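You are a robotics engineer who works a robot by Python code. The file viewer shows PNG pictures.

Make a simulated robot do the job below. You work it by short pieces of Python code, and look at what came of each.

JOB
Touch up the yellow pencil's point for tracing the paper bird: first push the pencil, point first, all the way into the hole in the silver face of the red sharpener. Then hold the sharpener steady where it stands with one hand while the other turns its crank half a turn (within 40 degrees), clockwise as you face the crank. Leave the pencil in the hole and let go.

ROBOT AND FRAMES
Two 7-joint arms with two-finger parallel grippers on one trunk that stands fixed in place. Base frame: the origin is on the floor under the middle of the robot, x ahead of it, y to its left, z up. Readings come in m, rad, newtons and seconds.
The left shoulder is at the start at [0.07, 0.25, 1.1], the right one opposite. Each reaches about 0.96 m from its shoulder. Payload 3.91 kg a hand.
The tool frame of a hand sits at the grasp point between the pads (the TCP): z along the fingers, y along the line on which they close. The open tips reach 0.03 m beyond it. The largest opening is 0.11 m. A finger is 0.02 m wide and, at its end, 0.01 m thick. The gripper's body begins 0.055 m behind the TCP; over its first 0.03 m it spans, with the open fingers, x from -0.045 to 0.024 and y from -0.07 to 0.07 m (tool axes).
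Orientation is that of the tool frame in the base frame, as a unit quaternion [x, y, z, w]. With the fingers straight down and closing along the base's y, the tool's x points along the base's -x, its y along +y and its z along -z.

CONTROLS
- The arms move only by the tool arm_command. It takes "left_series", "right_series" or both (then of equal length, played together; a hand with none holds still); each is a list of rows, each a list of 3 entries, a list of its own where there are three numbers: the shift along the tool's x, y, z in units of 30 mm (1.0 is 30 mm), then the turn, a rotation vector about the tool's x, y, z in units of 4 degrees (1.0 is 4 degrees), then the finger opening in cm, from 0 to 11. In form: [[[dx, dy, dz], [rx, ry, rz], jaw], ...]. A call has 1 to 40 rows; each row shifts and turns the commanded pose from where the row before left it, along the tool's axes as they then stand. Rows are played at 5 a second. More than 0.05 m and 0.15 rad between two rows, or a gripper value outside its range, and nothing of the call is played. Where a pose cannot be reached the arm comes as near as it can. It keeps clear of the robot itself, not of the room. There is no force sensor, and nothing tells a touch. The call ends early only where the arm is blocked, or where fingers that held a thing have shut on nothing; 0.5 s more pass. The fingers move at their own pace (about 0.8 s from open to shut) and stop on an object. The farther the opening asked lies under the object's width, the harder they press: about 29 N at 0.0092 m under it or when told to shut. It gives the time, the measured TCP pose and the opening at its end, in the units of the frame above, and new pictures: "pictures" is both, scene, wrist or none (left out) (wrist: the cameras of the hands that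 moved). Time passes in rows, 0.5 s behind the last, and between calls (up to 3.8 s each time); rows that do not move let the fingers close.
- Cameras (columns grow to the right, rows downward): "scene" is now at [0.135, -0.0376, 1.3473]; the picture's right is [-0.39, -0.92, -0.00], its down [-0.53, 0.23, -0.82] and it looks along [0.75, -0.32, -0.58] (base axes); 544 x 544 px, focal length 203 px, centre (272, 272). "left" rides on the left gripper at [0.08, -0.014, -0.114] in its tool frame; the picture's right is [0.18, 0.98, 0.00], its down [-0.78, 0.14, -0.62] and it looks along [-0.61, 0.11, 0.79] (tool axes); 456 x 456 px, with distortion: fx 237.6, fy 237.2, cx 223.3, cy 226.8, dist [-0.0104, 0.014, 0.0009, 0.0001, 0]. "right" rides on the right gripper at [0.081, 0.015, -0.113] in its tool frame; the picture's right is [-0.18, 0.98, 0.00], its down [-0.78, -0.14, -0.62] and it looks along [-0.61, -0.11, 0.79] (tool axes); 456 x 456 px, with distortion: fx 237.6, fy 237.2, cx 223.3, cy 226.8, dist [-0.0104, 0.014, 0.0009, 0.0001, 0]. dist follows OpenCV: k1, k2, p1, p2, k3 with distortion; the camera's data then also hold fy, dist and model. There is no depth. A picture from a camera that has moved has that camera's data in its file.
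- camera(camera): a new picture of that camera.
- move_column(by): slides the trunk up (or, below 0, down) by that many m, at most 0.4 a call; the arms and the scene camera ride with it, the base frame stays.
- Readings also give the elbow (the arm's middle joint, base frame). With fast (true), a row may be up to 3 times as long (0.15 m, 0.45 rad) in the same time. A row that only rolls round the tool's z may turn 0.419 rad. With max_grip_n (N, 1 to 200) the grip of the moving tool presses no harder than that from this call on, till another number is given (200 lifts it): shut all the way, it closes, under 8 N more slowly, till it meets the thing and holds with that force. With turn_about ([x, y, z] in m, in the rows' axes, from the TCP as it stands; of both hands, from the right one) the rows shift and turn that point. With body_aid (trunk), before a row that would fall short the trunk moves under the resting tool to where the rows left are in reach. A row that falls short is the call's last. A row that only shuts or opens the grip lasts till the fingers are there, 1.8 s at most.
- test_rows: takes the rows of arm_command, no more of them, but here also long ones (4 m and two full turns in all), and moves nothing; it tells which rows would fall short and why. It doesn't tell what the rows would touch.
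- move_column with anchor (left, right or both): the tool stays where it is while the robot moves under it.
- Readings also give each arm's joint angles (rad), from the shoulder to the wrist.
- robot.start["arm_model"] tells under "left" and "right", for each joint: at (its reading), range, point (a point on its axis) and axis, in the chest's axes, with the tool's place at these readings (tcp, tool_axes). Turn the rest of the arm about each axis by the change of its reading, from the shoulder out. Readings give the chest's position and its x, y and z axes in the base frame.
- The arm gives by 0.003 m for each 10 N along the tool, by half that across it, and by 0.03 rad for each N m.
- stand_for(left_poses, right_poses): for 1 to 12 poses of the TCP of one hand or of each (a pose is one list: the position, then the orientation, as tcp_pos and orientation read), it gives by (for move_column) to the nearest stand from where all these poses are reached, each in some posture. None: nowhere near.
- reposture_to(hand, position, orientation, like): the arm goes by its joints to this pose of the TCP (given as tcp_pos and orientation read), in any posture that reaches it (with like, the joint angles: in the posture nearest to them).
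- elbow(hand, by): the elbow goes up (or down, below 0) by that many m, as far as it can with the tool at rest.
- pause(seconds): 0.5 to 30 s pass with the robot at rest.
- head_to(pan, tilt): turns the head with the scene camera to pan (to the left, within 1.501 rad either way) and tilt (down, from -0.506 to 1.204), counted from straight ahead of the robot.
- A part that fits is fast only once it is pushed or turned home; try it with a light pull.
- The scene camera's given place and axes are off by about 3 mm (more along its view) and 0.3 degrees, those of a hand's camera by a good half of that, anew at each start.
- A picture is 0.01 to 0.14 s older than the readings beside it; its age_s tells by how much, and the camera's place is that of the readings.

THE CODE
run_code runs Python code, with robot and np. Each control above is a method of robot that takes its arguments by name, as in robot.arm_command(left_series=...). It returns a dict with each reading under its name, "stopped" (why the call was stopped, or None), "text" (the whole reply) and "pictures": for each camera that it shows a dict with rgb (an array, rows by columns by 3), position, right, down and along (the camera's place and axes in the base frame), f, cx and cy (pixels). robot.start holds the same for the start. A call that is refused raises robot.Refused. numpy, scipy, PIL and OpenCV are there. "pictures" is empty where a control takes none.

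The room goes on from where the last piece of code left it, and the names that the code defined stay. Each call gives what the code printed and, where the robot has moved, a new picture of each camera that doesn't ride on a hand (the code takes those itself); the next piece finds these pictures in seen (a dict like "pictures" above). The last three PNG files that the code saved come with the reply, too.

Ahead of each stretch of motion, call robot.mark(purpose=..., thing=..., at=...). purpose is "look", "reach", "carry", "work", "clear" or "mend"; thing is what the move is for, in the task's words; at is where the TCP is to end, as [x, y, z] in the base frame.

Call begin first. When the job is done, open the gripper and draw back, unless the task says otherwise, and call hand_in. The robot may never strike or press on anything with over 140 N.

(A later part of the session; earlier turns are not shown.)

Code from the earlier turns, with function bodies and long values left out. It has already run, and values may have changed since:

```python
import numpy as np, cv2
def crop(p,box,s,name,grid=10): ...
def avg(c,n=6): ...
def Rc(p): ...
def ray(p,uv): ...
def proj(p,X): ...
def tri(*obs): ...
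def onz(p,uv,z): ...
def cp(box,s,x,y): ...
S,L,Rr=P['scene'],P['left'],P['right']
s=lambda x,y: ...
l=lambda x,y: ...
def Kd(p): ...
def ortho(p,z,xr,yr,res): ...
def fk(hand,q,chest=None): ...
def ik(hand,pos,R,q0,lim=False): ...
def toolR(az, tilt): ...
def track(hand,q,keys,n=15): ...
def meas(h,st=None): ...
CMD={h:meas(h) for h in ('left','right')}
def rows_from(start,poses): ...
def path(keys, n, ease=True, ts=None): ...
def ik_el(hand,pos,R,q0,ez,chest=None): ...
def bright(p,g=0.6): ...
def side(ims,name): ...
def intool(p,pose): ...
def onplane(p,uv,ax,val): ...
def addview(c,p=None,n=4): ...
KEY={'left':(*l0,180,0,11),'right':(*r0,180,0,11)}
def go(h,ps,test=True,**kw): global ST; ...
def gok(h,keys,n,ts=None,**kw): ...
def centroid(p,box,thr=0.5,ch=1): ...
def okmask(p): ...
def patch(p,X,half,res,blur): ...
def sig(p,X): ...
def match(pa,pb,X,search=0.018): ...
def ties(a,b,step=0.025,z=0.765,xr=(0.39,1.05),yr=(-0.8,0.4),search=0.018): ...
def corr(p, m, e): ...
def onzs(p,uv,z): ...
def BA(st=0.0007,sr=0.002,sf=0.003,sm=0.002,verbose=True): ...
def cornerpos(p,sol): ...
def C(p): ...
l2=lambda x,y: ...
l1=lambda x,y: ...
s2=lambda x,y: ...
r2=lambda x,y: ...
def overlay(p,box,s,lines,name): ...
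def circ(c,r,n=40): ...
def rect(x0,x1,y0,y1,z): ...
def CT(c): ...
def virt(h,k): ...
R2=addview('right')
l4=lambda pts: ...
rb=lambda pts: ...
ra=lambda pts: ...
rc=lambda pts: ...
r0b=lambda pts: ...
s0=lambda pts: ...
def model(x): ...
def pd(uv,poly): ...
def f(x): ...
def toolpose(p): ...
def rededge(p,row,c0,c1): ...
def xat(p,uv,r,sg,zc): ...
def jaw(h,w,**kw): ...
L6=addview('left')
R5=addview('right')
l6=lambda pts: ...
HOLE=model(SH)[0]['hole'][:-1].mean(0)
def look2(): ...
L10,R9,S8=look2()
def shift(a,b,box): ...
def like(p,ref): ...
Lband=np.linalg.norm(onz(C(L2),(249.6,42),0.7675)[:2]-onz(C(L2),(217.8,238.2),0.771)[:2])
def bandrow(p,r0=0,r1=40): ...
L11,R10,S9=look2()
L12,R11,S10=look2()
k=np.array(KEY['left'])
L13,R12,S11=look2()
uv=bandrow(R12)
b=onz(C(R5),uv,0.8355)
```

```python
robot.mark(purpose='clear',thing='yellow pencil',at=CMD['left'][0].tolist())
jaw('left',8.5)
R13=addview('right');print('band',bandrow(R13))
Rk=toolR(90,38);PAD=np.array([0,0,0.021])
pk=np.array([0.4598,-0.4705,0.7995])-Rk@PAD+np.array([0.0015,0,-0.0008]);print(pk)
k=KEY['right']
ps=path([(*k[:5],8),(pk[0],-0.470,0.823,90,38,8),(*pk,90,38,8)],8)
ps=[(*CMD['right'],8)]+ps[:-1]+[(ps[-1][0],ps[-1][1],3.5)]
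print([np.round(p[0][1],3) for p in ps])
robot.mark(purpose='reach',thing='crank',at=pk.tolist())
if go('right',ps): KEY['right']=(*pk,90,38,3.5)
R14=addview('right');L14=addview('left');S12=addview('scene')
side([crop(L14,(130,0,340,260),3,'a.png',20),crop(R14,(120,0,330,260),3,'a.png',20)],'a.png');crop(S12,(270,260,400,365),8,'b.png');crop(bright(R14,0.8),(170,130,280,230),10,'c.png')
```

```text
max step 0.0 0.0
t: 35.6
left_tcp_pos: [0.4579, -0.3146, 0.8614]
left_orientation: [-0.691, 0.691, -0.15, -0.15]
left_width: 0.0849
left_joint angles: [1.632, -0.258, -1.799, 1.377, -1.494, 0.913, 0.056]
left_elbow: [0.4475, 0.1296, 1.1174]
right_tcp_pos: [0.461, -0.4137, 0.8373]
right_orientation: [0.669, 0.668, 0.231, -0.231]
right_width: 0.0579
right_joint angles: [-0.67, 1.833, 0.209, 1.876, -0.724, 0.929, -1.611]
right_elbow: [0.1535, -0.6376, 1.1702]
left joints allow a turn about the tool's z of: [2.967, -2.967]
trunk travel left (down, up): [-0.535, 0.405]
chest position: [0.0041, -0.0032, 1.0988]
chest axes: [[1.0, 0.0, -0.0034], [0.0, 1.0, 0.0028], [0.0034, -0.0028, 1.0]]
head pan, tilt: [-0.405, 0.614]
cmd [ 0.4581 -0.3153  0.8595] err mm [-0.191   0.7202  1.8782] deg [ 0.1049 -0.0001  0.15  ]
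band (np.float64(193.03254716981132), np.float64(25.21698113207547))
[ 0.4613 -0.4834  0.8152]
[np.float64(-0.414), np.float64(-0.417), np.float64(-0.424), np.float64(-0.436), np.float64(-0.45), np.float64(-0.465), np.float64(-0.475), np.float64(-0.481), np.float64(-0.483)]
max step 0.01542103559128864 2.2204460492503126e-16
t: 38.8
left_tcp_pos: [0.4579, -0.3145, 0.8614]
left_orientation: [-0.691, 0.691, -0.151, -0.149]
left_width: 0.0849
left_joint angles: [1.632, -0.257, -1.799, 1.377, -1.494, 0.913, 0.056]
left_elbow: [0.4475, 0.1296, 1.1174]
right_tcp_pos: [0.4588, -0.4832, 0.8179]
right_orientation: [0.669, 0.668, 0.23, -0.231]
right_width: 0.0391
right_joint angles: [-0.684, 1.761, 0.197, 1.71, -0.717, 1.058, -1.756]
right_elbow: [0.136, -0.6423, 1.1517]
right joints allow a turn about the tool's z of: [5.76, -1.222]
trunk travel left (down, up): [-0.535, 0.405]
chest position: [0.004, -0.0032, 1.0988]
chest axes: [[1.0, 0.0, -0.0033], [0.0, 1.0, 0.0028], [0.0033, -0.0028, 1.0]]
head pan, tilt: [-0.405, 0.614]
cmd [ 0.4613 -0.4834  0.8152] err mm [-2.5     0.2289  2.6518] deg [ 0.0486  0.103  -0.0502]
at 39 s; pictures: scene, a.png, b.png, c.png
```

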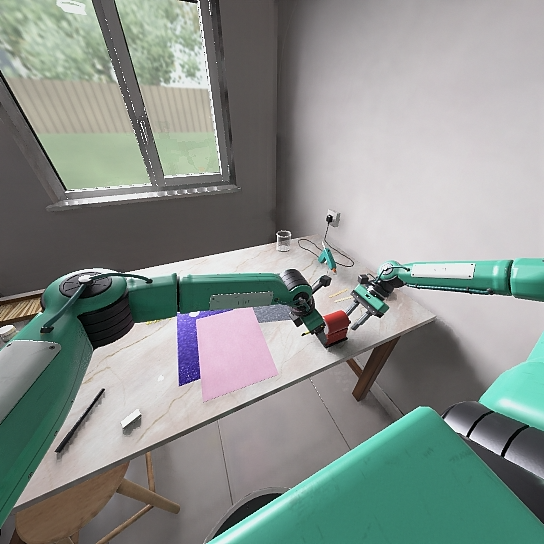

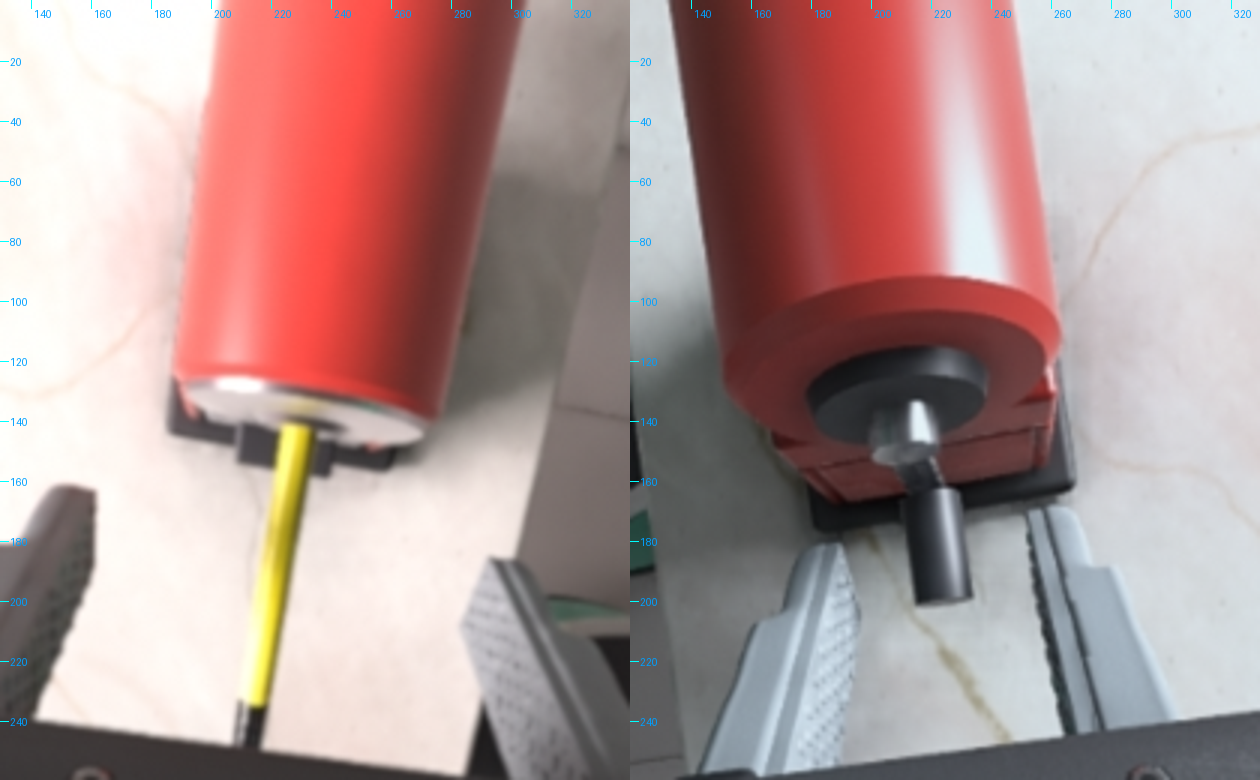

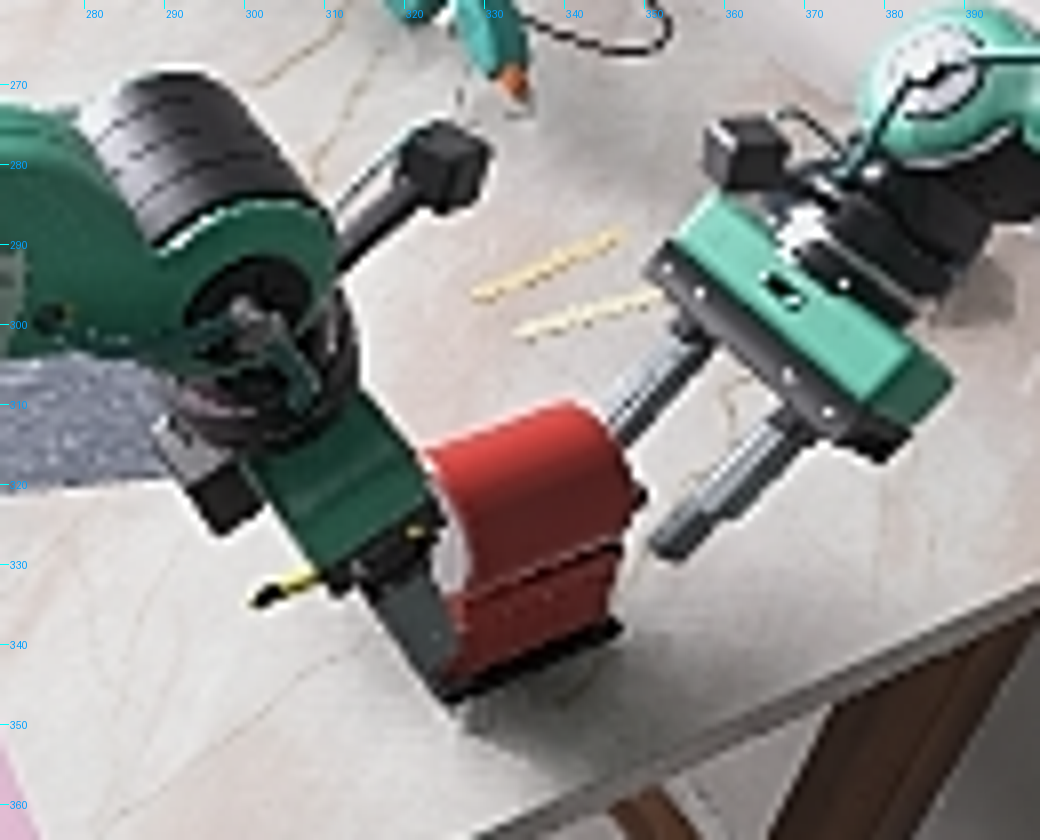

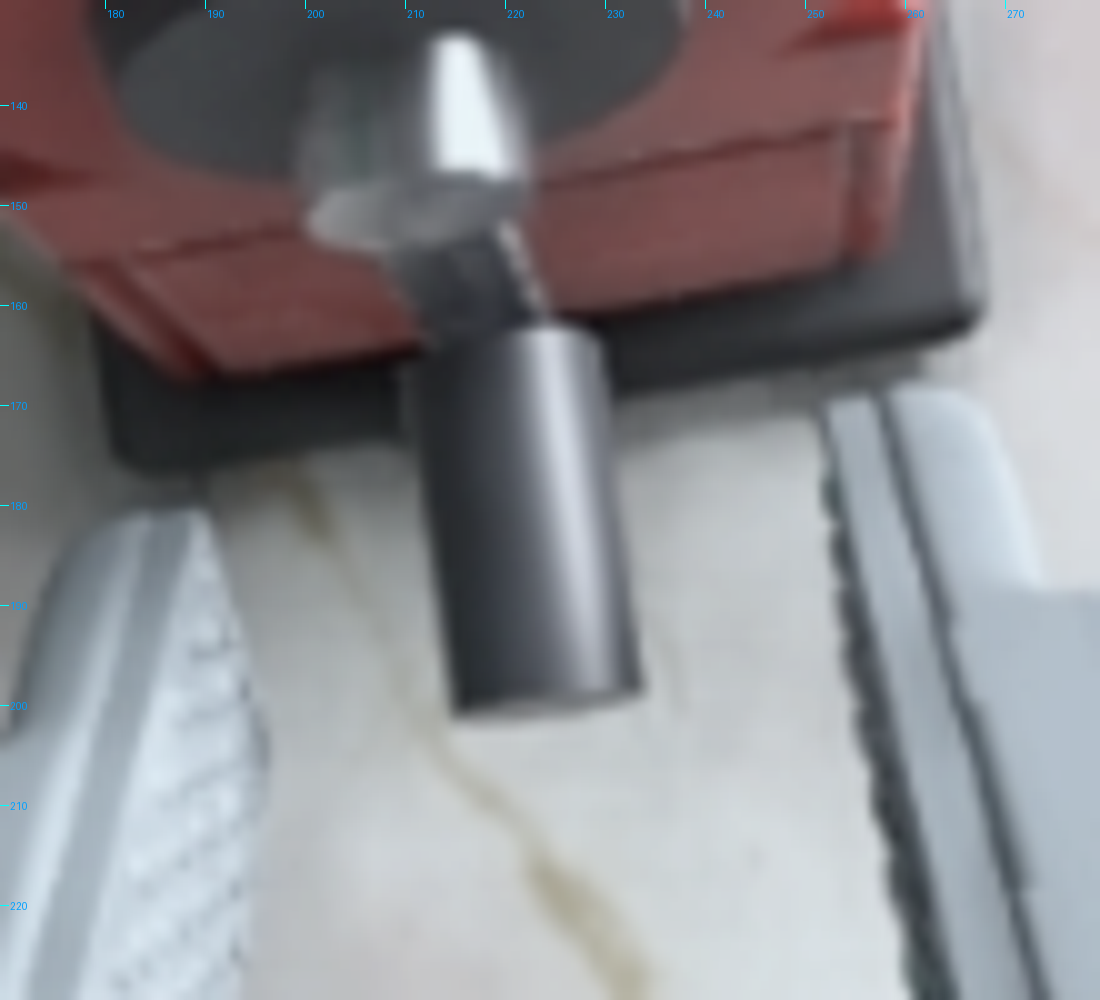

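```python
robot.mark(purpose='reach',thing='red sharpener',at=[0.459,-0.380,0.841])
gok('left',[(0.4585,-0.381,0.8395,269.85,37,8.5)],8)
L15=addview('left');R15=addview('right');S13=addview('scene')
side([crop(L15,(130,0,340,260),3,'a.png',20),crop(R15,(120,0,330,260),3,'a.png',20)],'a.png');crop(S13,(270,260,400,365),8,'b.png')
side([crop(p,(160,0,230,110),6,'c.png') for p in (R12,R13)],'c.png')
```

```text
max step 0.014435243449515578 0.045497560273579346
t: 40.8
left_tcp_pos: [0.4604, -0.3808, 0.8414]
left_orientation: [-0.669, 0.672, -0.225, -0.222]
left_width: 0.0849
left_joint angles: [1.515, -0.34, -1.801, 1.236, -1.569, 0.707, 0.014]
left_elbow: [0.4419, 0.0999, 1.0759]
right_tcp_pos: [0.4588, -0.4831, 0.8174]
right_orientation: [0.669, 0.668, 0.23, -0.231]
right_width: 0.0346
right_joint angles: [-0.693, 1.765, 0.201, 1.709, -0.714, 1.052, -1.761]
right_elbow: [0.135, -0.6425, 1.1506]
left joints allow a turn about the tool's z of: [2.967, -2.967]
trunk travel left (down, up): [-0.535, 0.405]
chest position: [0.003, -0.0033, 1.1002]
chest axes: [[1.0, 0.0, -0.0033], [0.0, 1.0, 0.0031], [0.0033, -0.0031, 1.0]]
head pan, tilt: [-0.405, 0.614]
cmd [ 0.4585 -0.381   0.8395] err mm [1.9 0.2 1.9] deg [ 0.1297 -0.308  -0.0035]
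at 41 s; pictures: scene, a.png, b.png, c.png
```

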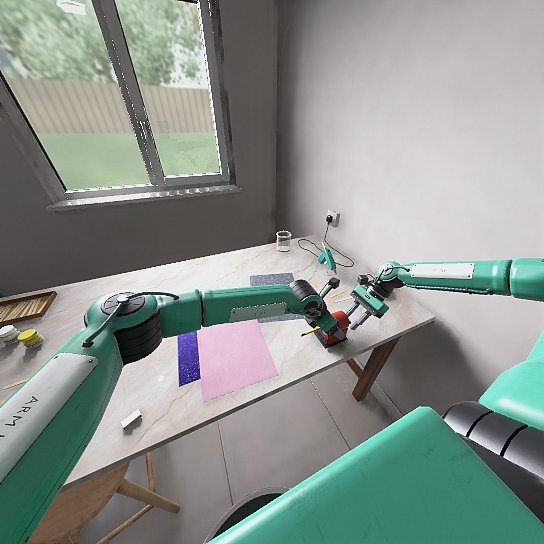

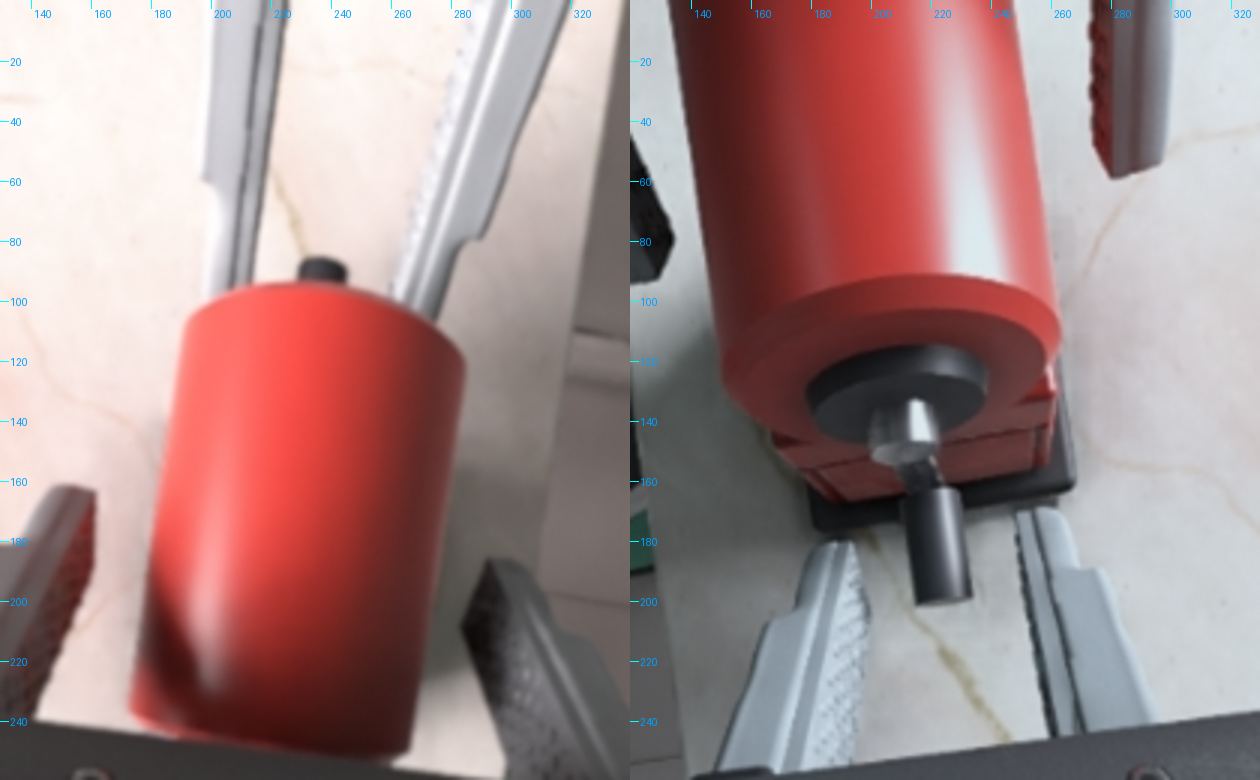

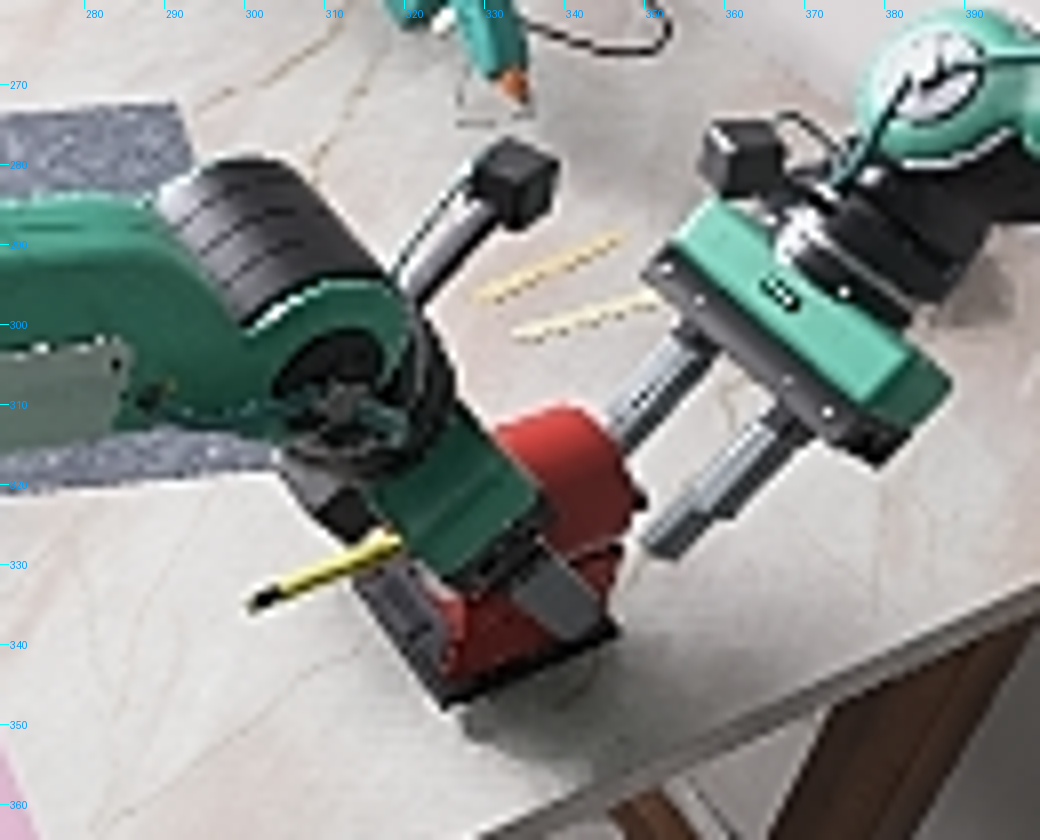

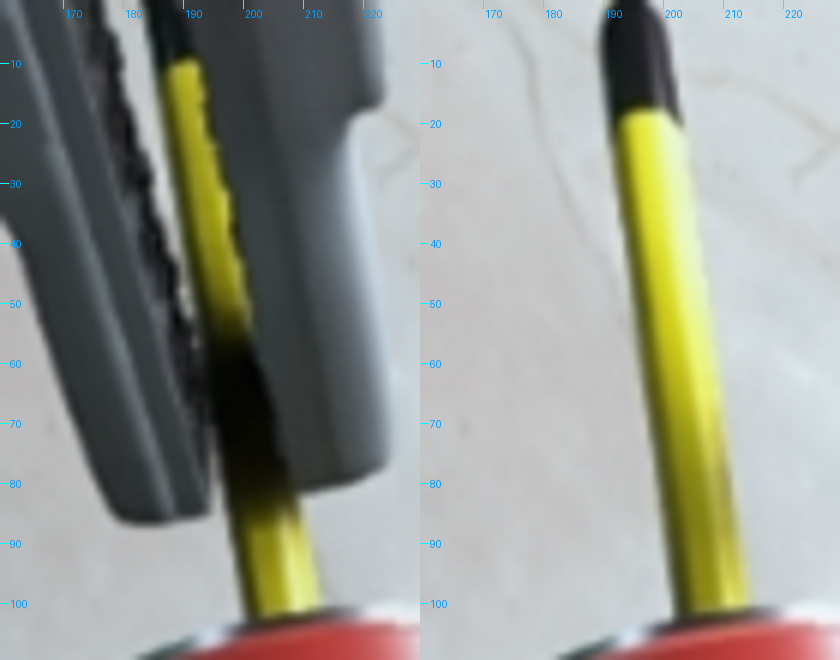

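```python
for a,b in ((R5,R13),(R5,R11),(R5,R12),(R5,L14),(R5,L12),(R5,L13),(L14,L13),(L14,L12),(L6,L14),(R5,R15),(R2,R15),(R5,L15),(L14,L15),(R15,L15)):
    ties(a,b,step=0.016,z=0.76,search=0.012,xr=(0.52,0.72),yr=(-0.62,-0.2))
sol=BA(verbose=False); z0=sol[0];print(z0)
for p in (L12,L13,L14,L15,R11,R12,R13,R15): print(p['id'],np.round(sol[3][p['id']]*1000,1))
side([crop(bright(p,0.9),(195,115,255,255),7,'a.png') for p in (L12,L13,L14)],'a.png')
side([crop(p,(293,318,330,350),11,'b.png') for p in (S11,S12,S13)],'b.png')
print('band after release',tri((C(R13),(196.3,17.7)),(C(L14),(214.3,234.6))))
print('band pressed',tri((C(R11),(191,9.4)),(C(L12),(218.3,238.2))))
print('band pulled',tri((C(R12),(191,9.2)),(C(L13),(218.3,238.2))))
crop(R15,(170,100,270,210),10,'c.png')
```

```text
16 39 48 [0.0008 0.0013]
16 34 51 [0.0007 0.0006]
16 37 52 [0.0008 0.0013]
16 41 30 [-0.0018 -0.0081]
16 33 36 [-0.0018 -0.0082]
16 36 35 [-0.0007 -0.008 ]
41 36 33 [0.0012 0.0001]
41 33 35 [ 0.     -0.0002]
15 41 25 [-0.0015  0.001 ]
16 44 16 [0.0004 0.0016]
10 44 5 [0.0033 0.0021]
16 43 11 [-0.001  -0.0074]
41 43 7 [0.0008 0.001 ]
44 43 25 [-0.0014 -0.0087]
0.7605050919108555
33 [-0.1  0.2  0.5 -0.2  0.9  1.2]
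36 [-1.   0.1  0.7 -0.2  1.9 -0.4]
41 [ 0.1  0.1  0.2 -0.8  1.1  0.9]
43 [-0.5 -0.3  0.6  0.5  0.3 -0.2]
34 [-0.  -0.4  0.3  0.5  1.1 -0.8]
37 [ 0.4 -0.3 -0.6 -0.9  0.8 -1.1]
39 [ 0.3 -0.4 -0.6 -0.9  0.6 -1.1]
44 [ 0.6  0.4 -0.8 -3.8 -0.9 -0.8]
band after release (array([ 0.4609, -0.2917,  0.832 ]), [array([ 0., -0.]), array([0., 0.])])
band pressed (array([ 0.4597, -0.2961,  0.839 ]), [array([ 0., -0.]), array([0., 0.])])
band pulled (array([ 0.4585, -0.2926,  0.8393]), [array([ 0.1, -0. ]), array([0.1, 0. ])])
at 41 s; pictures: a.png, b.png, c.png
```

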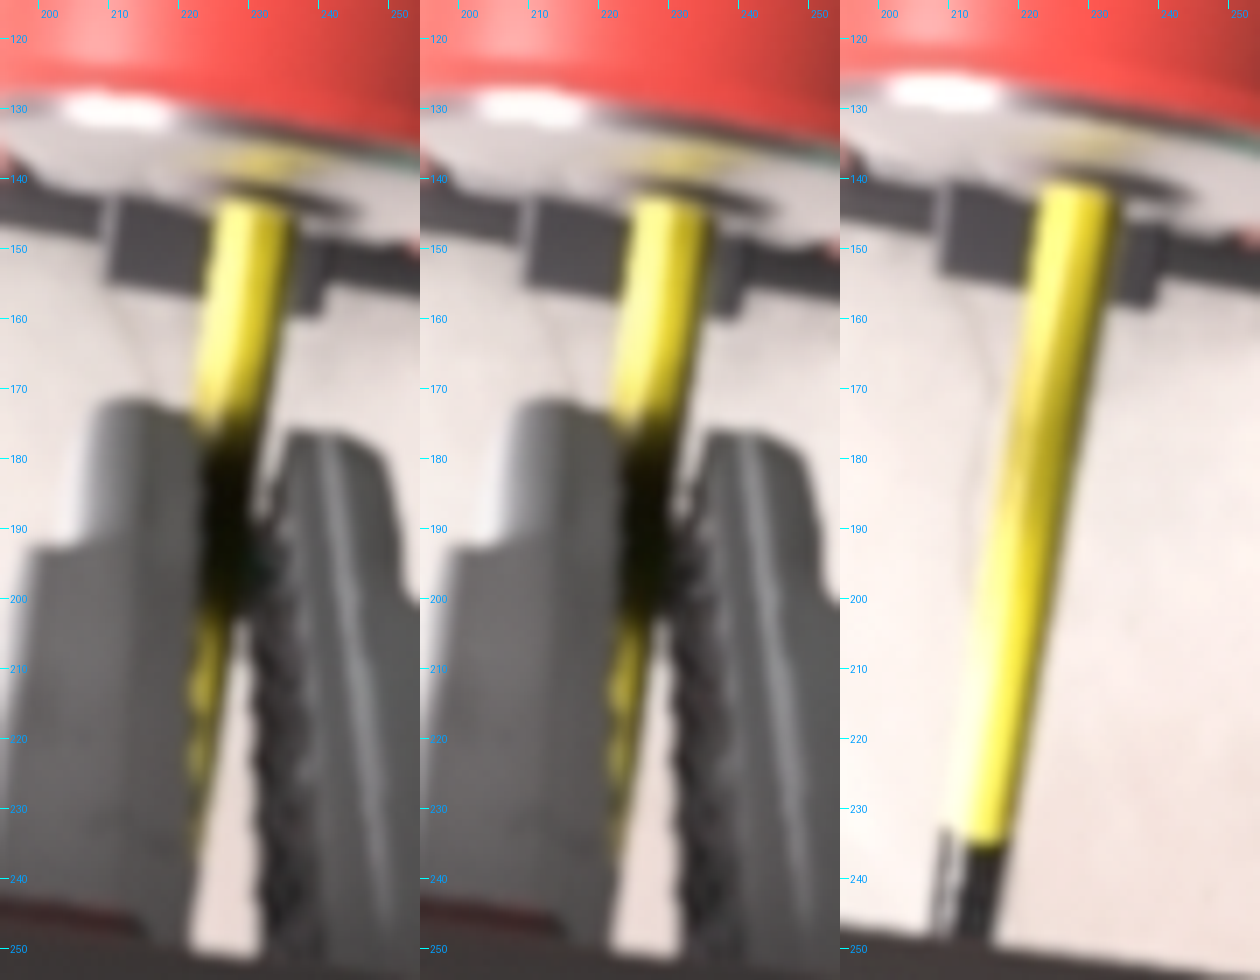

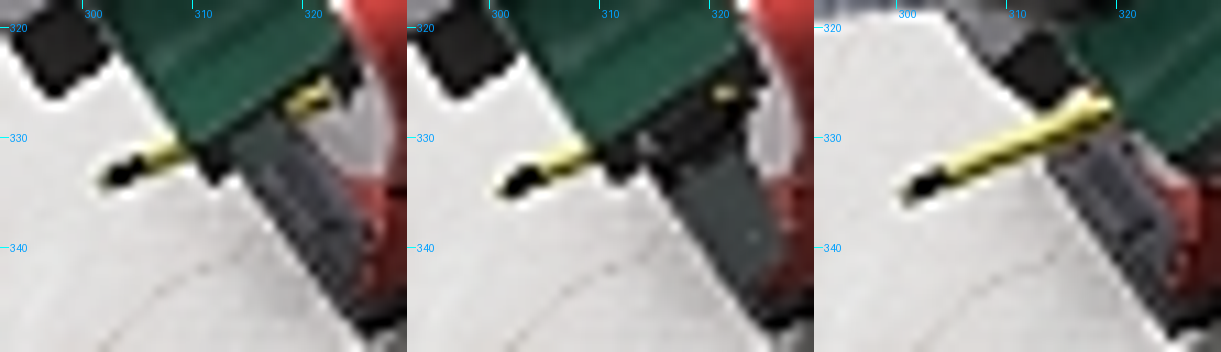

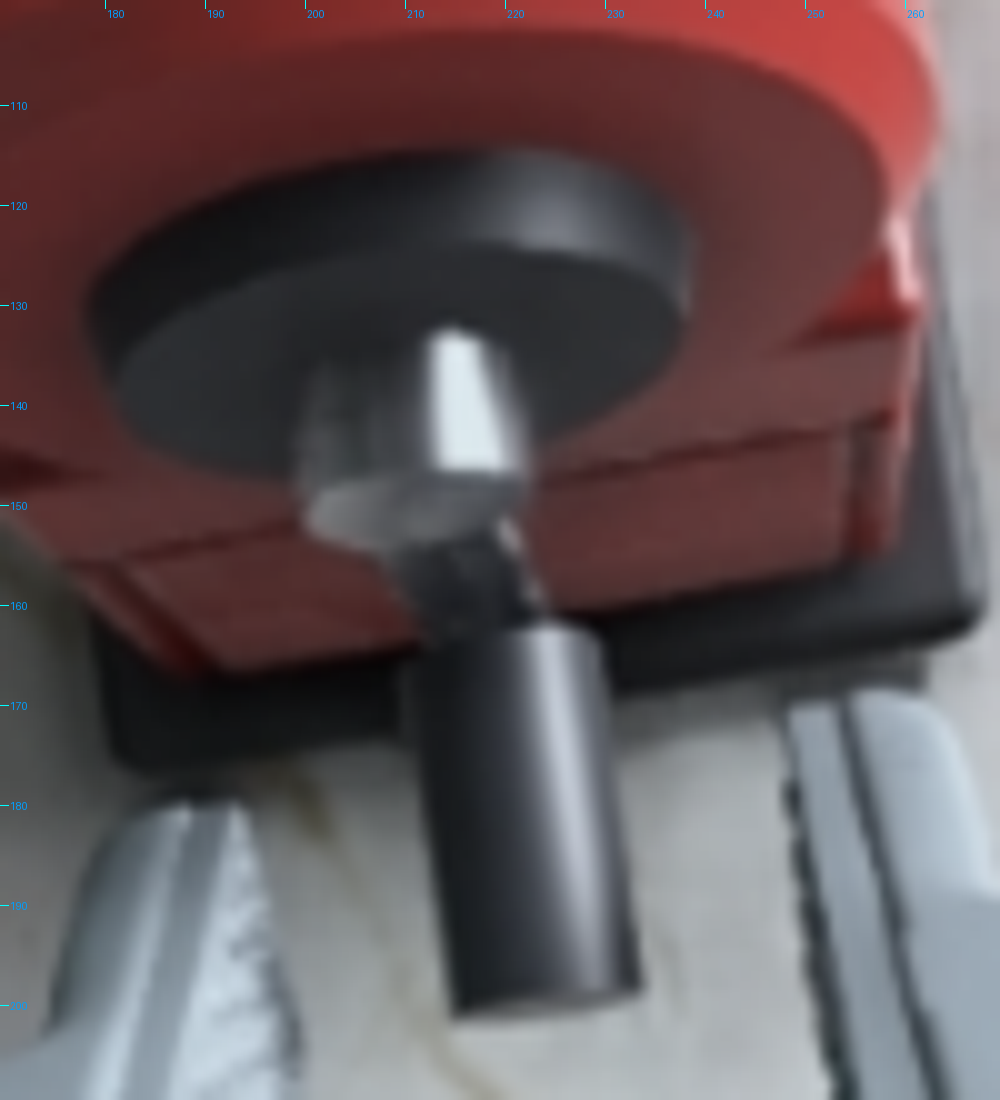

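```python
r15=lambda pts:[cp((170,100),10,*q) for q in pts]
hub=onz(C(R15),r15([(413,507)])[0],0.832);print('hub',hub,'disc',[onz(C(R15),u,0.832) for u in r15([(118,400),(690,300)])])
for z in (0.795,0.799,0.803):
    a_,b_=[onz(C(R15),u,z) for u in r15([(451,1024),(646,992)])];c_,d_=[onz(C(R2),u,z) for u in ra([(222,718),(347,803)])]
    print(z,'R15',(a_+b_)/2,np.linalg.norm(a_-b_),'R2',(c_+d_)/2,np.linalg.norm(c_-d_),'R0',onz(C(Rr),rc([(133,372)])[0],z))
print('knob end top',tri((C(R15),r15([(545,992)])[0]),(C(L15),(237.5,85.3))))
print('hub R2',onz(C(R2),ra([(580,660)])[0],0.832))
t,R=toolpose(R15);print('right tool',t,'pad point',t+R@PAD)
t,R=toolpose(L15);print('left tool',t,R[:,1])
for row,c in((115,190),(150,185),(200,178)):uv=rededge(L15,row,c-5,c+5);print(uv,xat(L15,uv,0.029,1,0.832))
for row,c in((130,284),(160,280)):uv=rededge(L15,row,c-5,c+5);print(uv,xat(L15,uv,0.029,-1,0.832))
def ferrule(p):
    sh=shift(S12,p,(310,345,440,400))
    a=p['rgb'][330:339,298:307,:2].astype(float).mean(2);w=np.clip(120-a,0,None)**2;yy,xx=np.mgrid[330:339,298:307]
    return np.array([(w*xx).sum(),(w*yy).sum()])/w.sum()-sh
for p in (S11,S12,S13):print(ferrule(p))
crop(L15,(205,65,275,115),14,'a.png')
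```

```text
hub [ 0.4609 -0.4511  0.832 ] disc [array([ 0.4462, -0.4427,  0.832 ]), array([ 0.4766, -0.4432,  0.832 ])]
0.795 R15 [ 0.4607 -0.4737  0.795 ] 0.013346530079507275 R2 [ 0.4611 -0.4757  0.795 ] 0.013250727745112895 R0 [ 0.4617 -0.4752  0.795 ]
0.799 R15 [ 0.4611 -0.4742  0.799 ] 0.013011094924804852 R2 [ 0.4601 -0.475   0.799 ] 0.01306079308358335 R0 [ 0.4599 -0.475   0.799 ]
0.803 R15 [ 0.4615 -0.4747  0.803 ] 0.012675659770102371 R2 [ 0.4592 -0.4744  0.803 ] 0.012870858422053802 R0 [ 0.4582 -0.4749  0.803 ]
knob end top (array([ 0.4618, -0.4741,  0.8071]), [array([-0.1,  0. ]), array([-0.1, -0. ])])
hub R2 [ 0.4657 -0.452   0.832 ]
right tool [ 0.4605 -0.4828  0.8156] pad point [ 0.4605 -0.4699  0.799 ]
left tool [ 0.4604 -0.3819  0.841 ] [-1.      0.0021 -0.0047]
(np.float64(189.69718309859155), 115) (np.float64(0.46059602336515904), np.float64(-0.4362743072345902))
(np.float64(183.5810810810811), 150) (np.float64(0.46118300766359), np.float64(-0.41490855846217806))
(np.float64(177.5), 200) (np.float64(0.46050046761869806), np.float64(-0.38455944673708764))
(np.float64(283.61475409836066), 130) (np.float64(0.46129462039400576), np.float64(-0.4382725316492439))
(np.float64(278.537037037037), 160) (np.float64(0.46164559579609643), np.float64(-0.41916056149587355))
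[304.0167 333.1523]
[303.2089 334.001 ]
[303.0668 334.1128]
at 41 s; pictures: a.png
```

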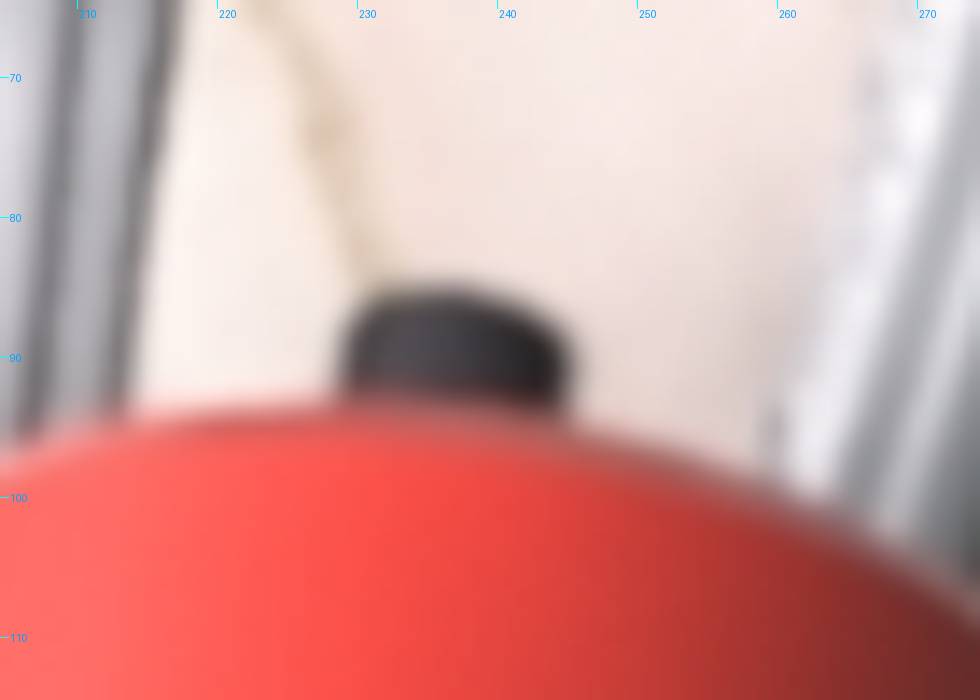

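```python
robot.mark(purpose='reach',thing='red sharpener',at=meas('left')[0].tolist())
jaw('left',0,max_grip_n=28)
robot.mark(purpose='reach',thing='crank',at=meas('right')[0].tolist())
jaw('right',0,max_grip_n=12)
def look3():
    a=addview('left');b=addview('right');s_=addview('scene')
    side([crop(a,(130,0,350,260),3,'a.png',20),crop(b,(120,0,350,260),3,'a.png',20)],'a.png');crop(s_,(270,250,410,365),8,'b.png');print('ferrule',ferrule(s_));return a,b,s_
L16,R16,S14=look3()
print('left cam table shift',shift(L15,L16,(0,100,130,200)))
```

```text
max step 0.0 0.0
t: 41.9
left_tcp_pos: [0.4599, -0.3798, 0.8408]
left_orientation: [-0.67, 0.671, -0.225, -0.223]
left_width: 0.0575
left_joint angles: [1.513, -0.339, -1.799, 1.237, -1.567, 0.707, 0.016]
left_elbow: [0.4393, 0.0979, 1.0753]
right_tcp_pos: [0.4587, -0.483, 0.8176]
right_orientation: [0.669, 0.668, 0.23, -0.231]
right_width: 0.0346
right_joint angles: [-0.693, 1.765, 0.201, 1.709, -0.714, 1.052, -1.761]
right_elbow: [0.135, -0.6425, 1.1506]
left joints allow a turn about the tool's z of: [2.967, -2.967]
trunk travel left (down, up): [-0.535, 0.405]
chest position: [0.0028, -0.0029, 1.1002]
chest axes: [[1.0, 0.0001, -0.0032], [-0.0001, 1.0, 0.0027], [0.0032, -0.0027, 1.0]]
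head pan, tilt: [-0.405, 0.614]
cmd [ 0.4585 -0.381   0.8395] err mm [1.4 1.2 1.3] deg [ 0.053  -0.1795  0.1246]
max step 0.0 0.0
t: 43.7
left_tcp_pos: [0.46, -0.38, 0.8409]
left_orientation: [-0.67, 0.671, -0.225, -0.223]
left_width: 0.0575
left_joint angles: [1.513, -0.34, -1.799, 1.236, -1.566, 0.709, 0.012]
left_elbow: [0.4393, 0.0984, 1.0749]
right_tcp_pos: [0.4627, -0.4834, 0.8172]
right_orientation: [0.668, 0.668, 0.231, -0.232]
right_width: 0.0124
right_joint angles: [-0.698, 1.766, 0.206, 1.705, -0.709, 1.054, -1.766]
right_elbow: [0.135, -0.6425, 1.1506]
right joints allow a turn about the tool's z of: [5.76, -1.222]
trunk travel left (down, up): [-0.535, 0.405]
chest position: [0.0029, -0.0029, 1.1003]
chest axes: [[1.0, 0.0001, -0.0033], [0.0, 1.0, 0.0027], [0.0033, -0.0027, 1.0]]
head pan, tilt: [-0.405, 0.614]
cmd [ 0.4613 -0.4834  0.8152] err mm [1.4    0.0289 1.9518] deg [0.2282 0.0766 0.0264]
ferrule [303.4606 334.1461]
left cam table shift [-0.0495 -0.5351]
at 44 s; pictures: scene, a.png, b.png
```

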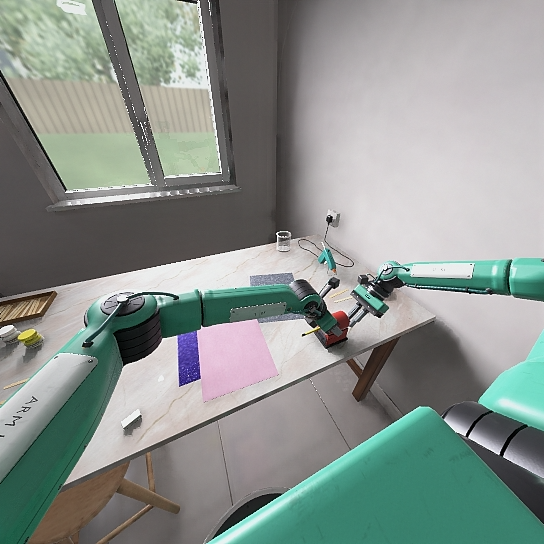

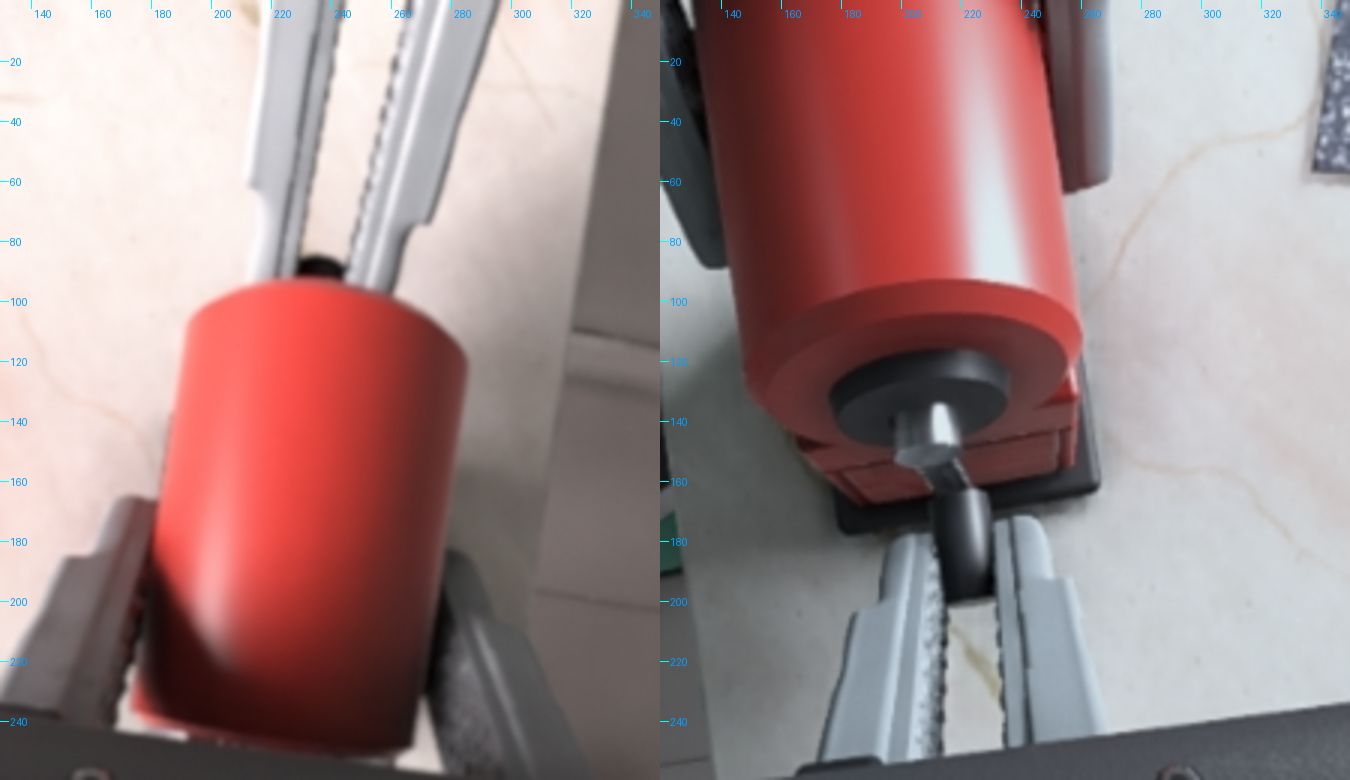

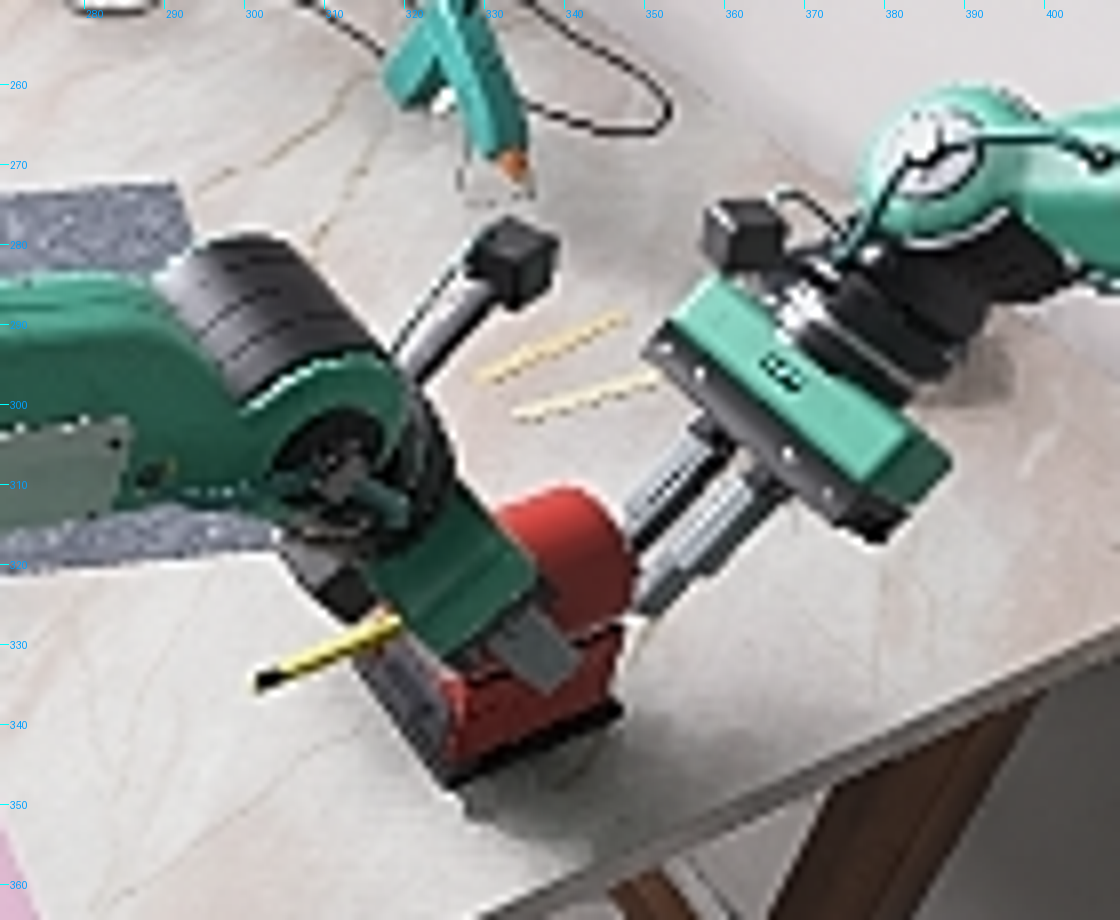

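```python
hub=onz(C(R16),(208.7,151.3),0.8327);kn=onz(C(R16),(223.4,200.3),0.8007);print(hub,kn)
RAD=0.032;ph0=np.arcsin((hub[0]-kn[0])/RAD);print(np.degrees(ph0))
arc=lambda ph,r=RAD:r*np.array([-np.sin(ph),0,-np.cos(ph)])
CEN=CMD['right'][0]-arc(ph0)
phs=np.linspace(ph0,np.pi/2,10)[1:]
robot.mark(purpose='work',thing='crank',at=(CEN+arc(np.pi)).tolist())
go('right',[(CEN+arc(p),Rk,0) for p in phs])
L17,R17,S15=look3()
print('left cam table shift',shift(L16,L17,(0,100,130,200)))
```

```text
[ 0.46   -0.451   0.8327] [ 0.4609 -0.4738  0.8007]
-1.692922492119533
max step 0.005682616457182745 0.0
t: 45.9
left_tcp_pos: [0.4594, -0.3798, 0.8408]
left_orientation: [-0.669, 0.673, -0.224, -0.224]
left_width: 0.0575
left_joint angles: [1.513, -0.337, -1.798, 1.239, -1.564, 0.707, 0.007]
left_elbow: [0.4382, 0.1013, 1.0743]
right_tcp_pos: [0.4275, -0.4825, 0.8488]
right_orientation: [0.67, 0.667, 0.23, -0.23]
right_width: 0.0125
right_joint angles: [-0.127, 1.766, -0.314, 1.815, -0.726, 1.08, -1.728]
right_elbow: [0.0968, -0.6456, 1.1712]
right joints allow a turn about the tool's z of: [5.76, -1.396]
trunk travel left (down, up): [-0.535, 0.405]
chest position: [0.0027, -0.0033, 1.0997]
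chest axes: [[1.0, -0.0001, -0.0031], [0.0001, 1.0, 0.0031], [0.0031, -0.0031, 1.0]]
head pan, tilt: [-0.405, 0.614]
cmd [ 0.4284 -0.4834  0.8472] err mm [-0.8546  0.9289  1.5657] deg [-0.028   0.0792 -0.2299]
ferrule [303.4888 334.1997]
left cam table shift [-1.0614  0.6256]
at 46 s; pictures: scene, a.png, b.png
```

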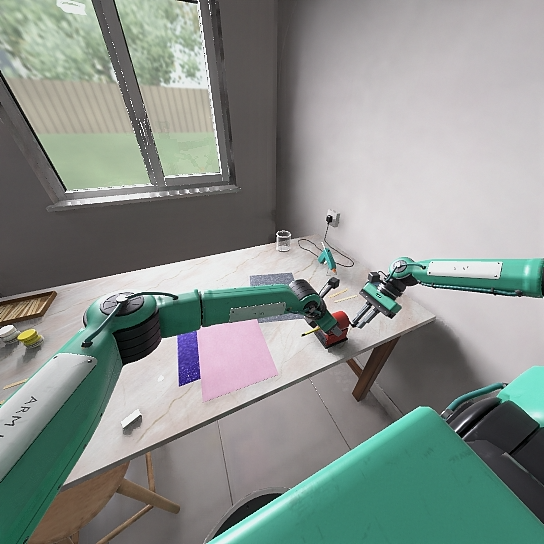

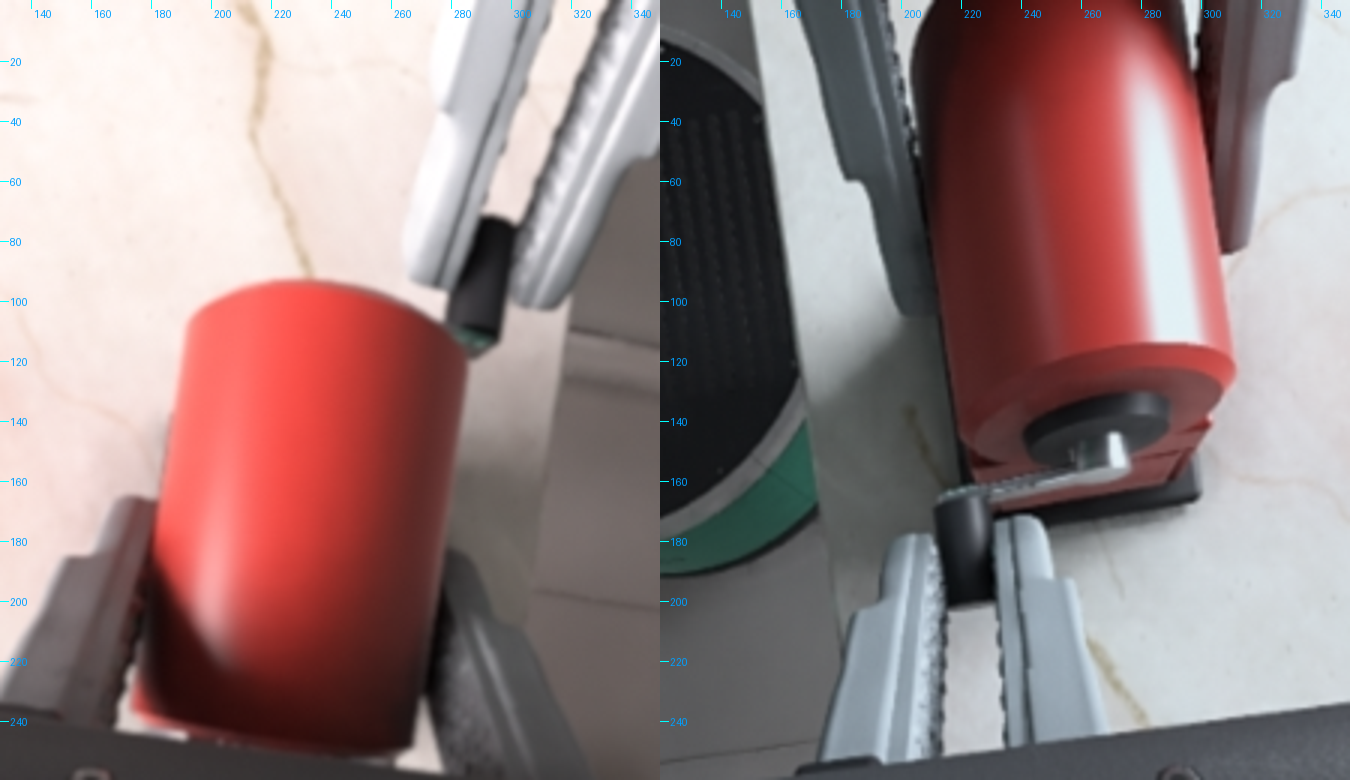

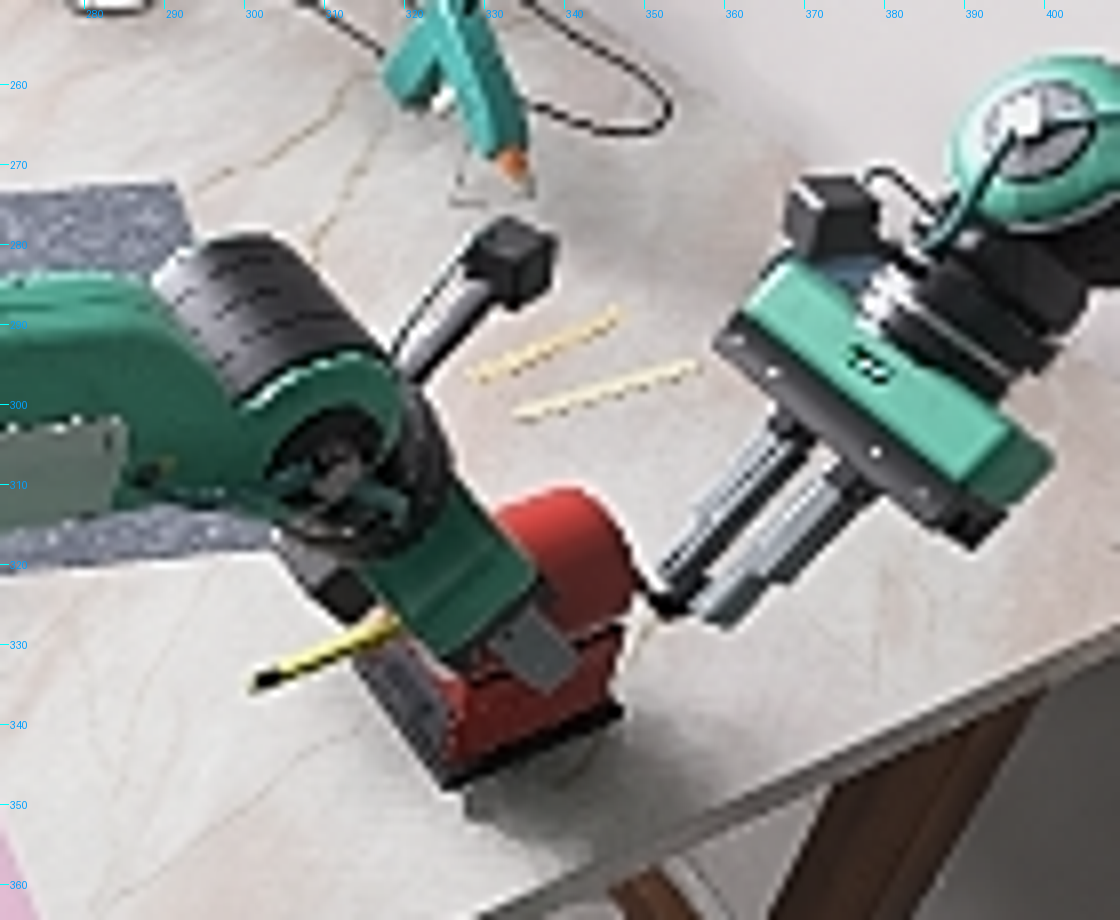

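```python
phs=np.radians([100,110,120,130,140,150,160,169,176,181])
robot.mark(purpose='work',thing='crank',at=(CEN+arc(np.pi)).tolist())
go('right',[(CEN+arc(p,0.0317),Rk,0) for p in phs])
KEY['right']=(*CMD['right'][0],90,38,0)
L18,R18,S16=look3()
print('left cam table shift',shift(L16,L18,(0,100,130,200)))
```

```text
max step 0.005559858873103914 0.0
t: 48.2
left_tcp_pos: [0.4638, -0.3786, 0.8409]
left_orientation: [0.678, -0.664, 0.227, 0.22]
left_width: 0.0575
left_joint angles: [1.52, -0.34, -1.806, 1.234, -1.578, 0.703, 0.045]
left_elbow: [0.44, 0.0947, 1.0774]
right_tcp_pos: [0.4617, -0.4806, 0.8847]
right_orientation: [0.667, 0.67, 0.23, -0.231]
right_width: 0.0125
right_joint angles: [-0.325, 1.754, 0.002, 1.752, -0.74, 1.18, -1.651]
right_elbow: [0.1116, -0.6436, 1.1637]
right joints allow a turn about the tool's z of: [5.585, -1.396]
trunk travel left (down, up): [-0.535, 0.405]
chest position: [0.0037, -0.0026, 1.1001]
chest axes: [[1.0, 0.0003, -0.003], [-0.0003, 1.0, 0.0023], [0.003, -0.0023, 1.0]]
head pan, tilt: [-0.405, 0.614]
cmd [ 0.4609 -0.4834  0.8789] err mm [0.7921 2.8289 5.7706] deg [ 0.0486 -0.0025  0.2562]
ferrule [303.06  334.073]
left cam table shift [ 5.2592 -4.7991]
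at 48 s; pictures: scene, a.png, b.png
```

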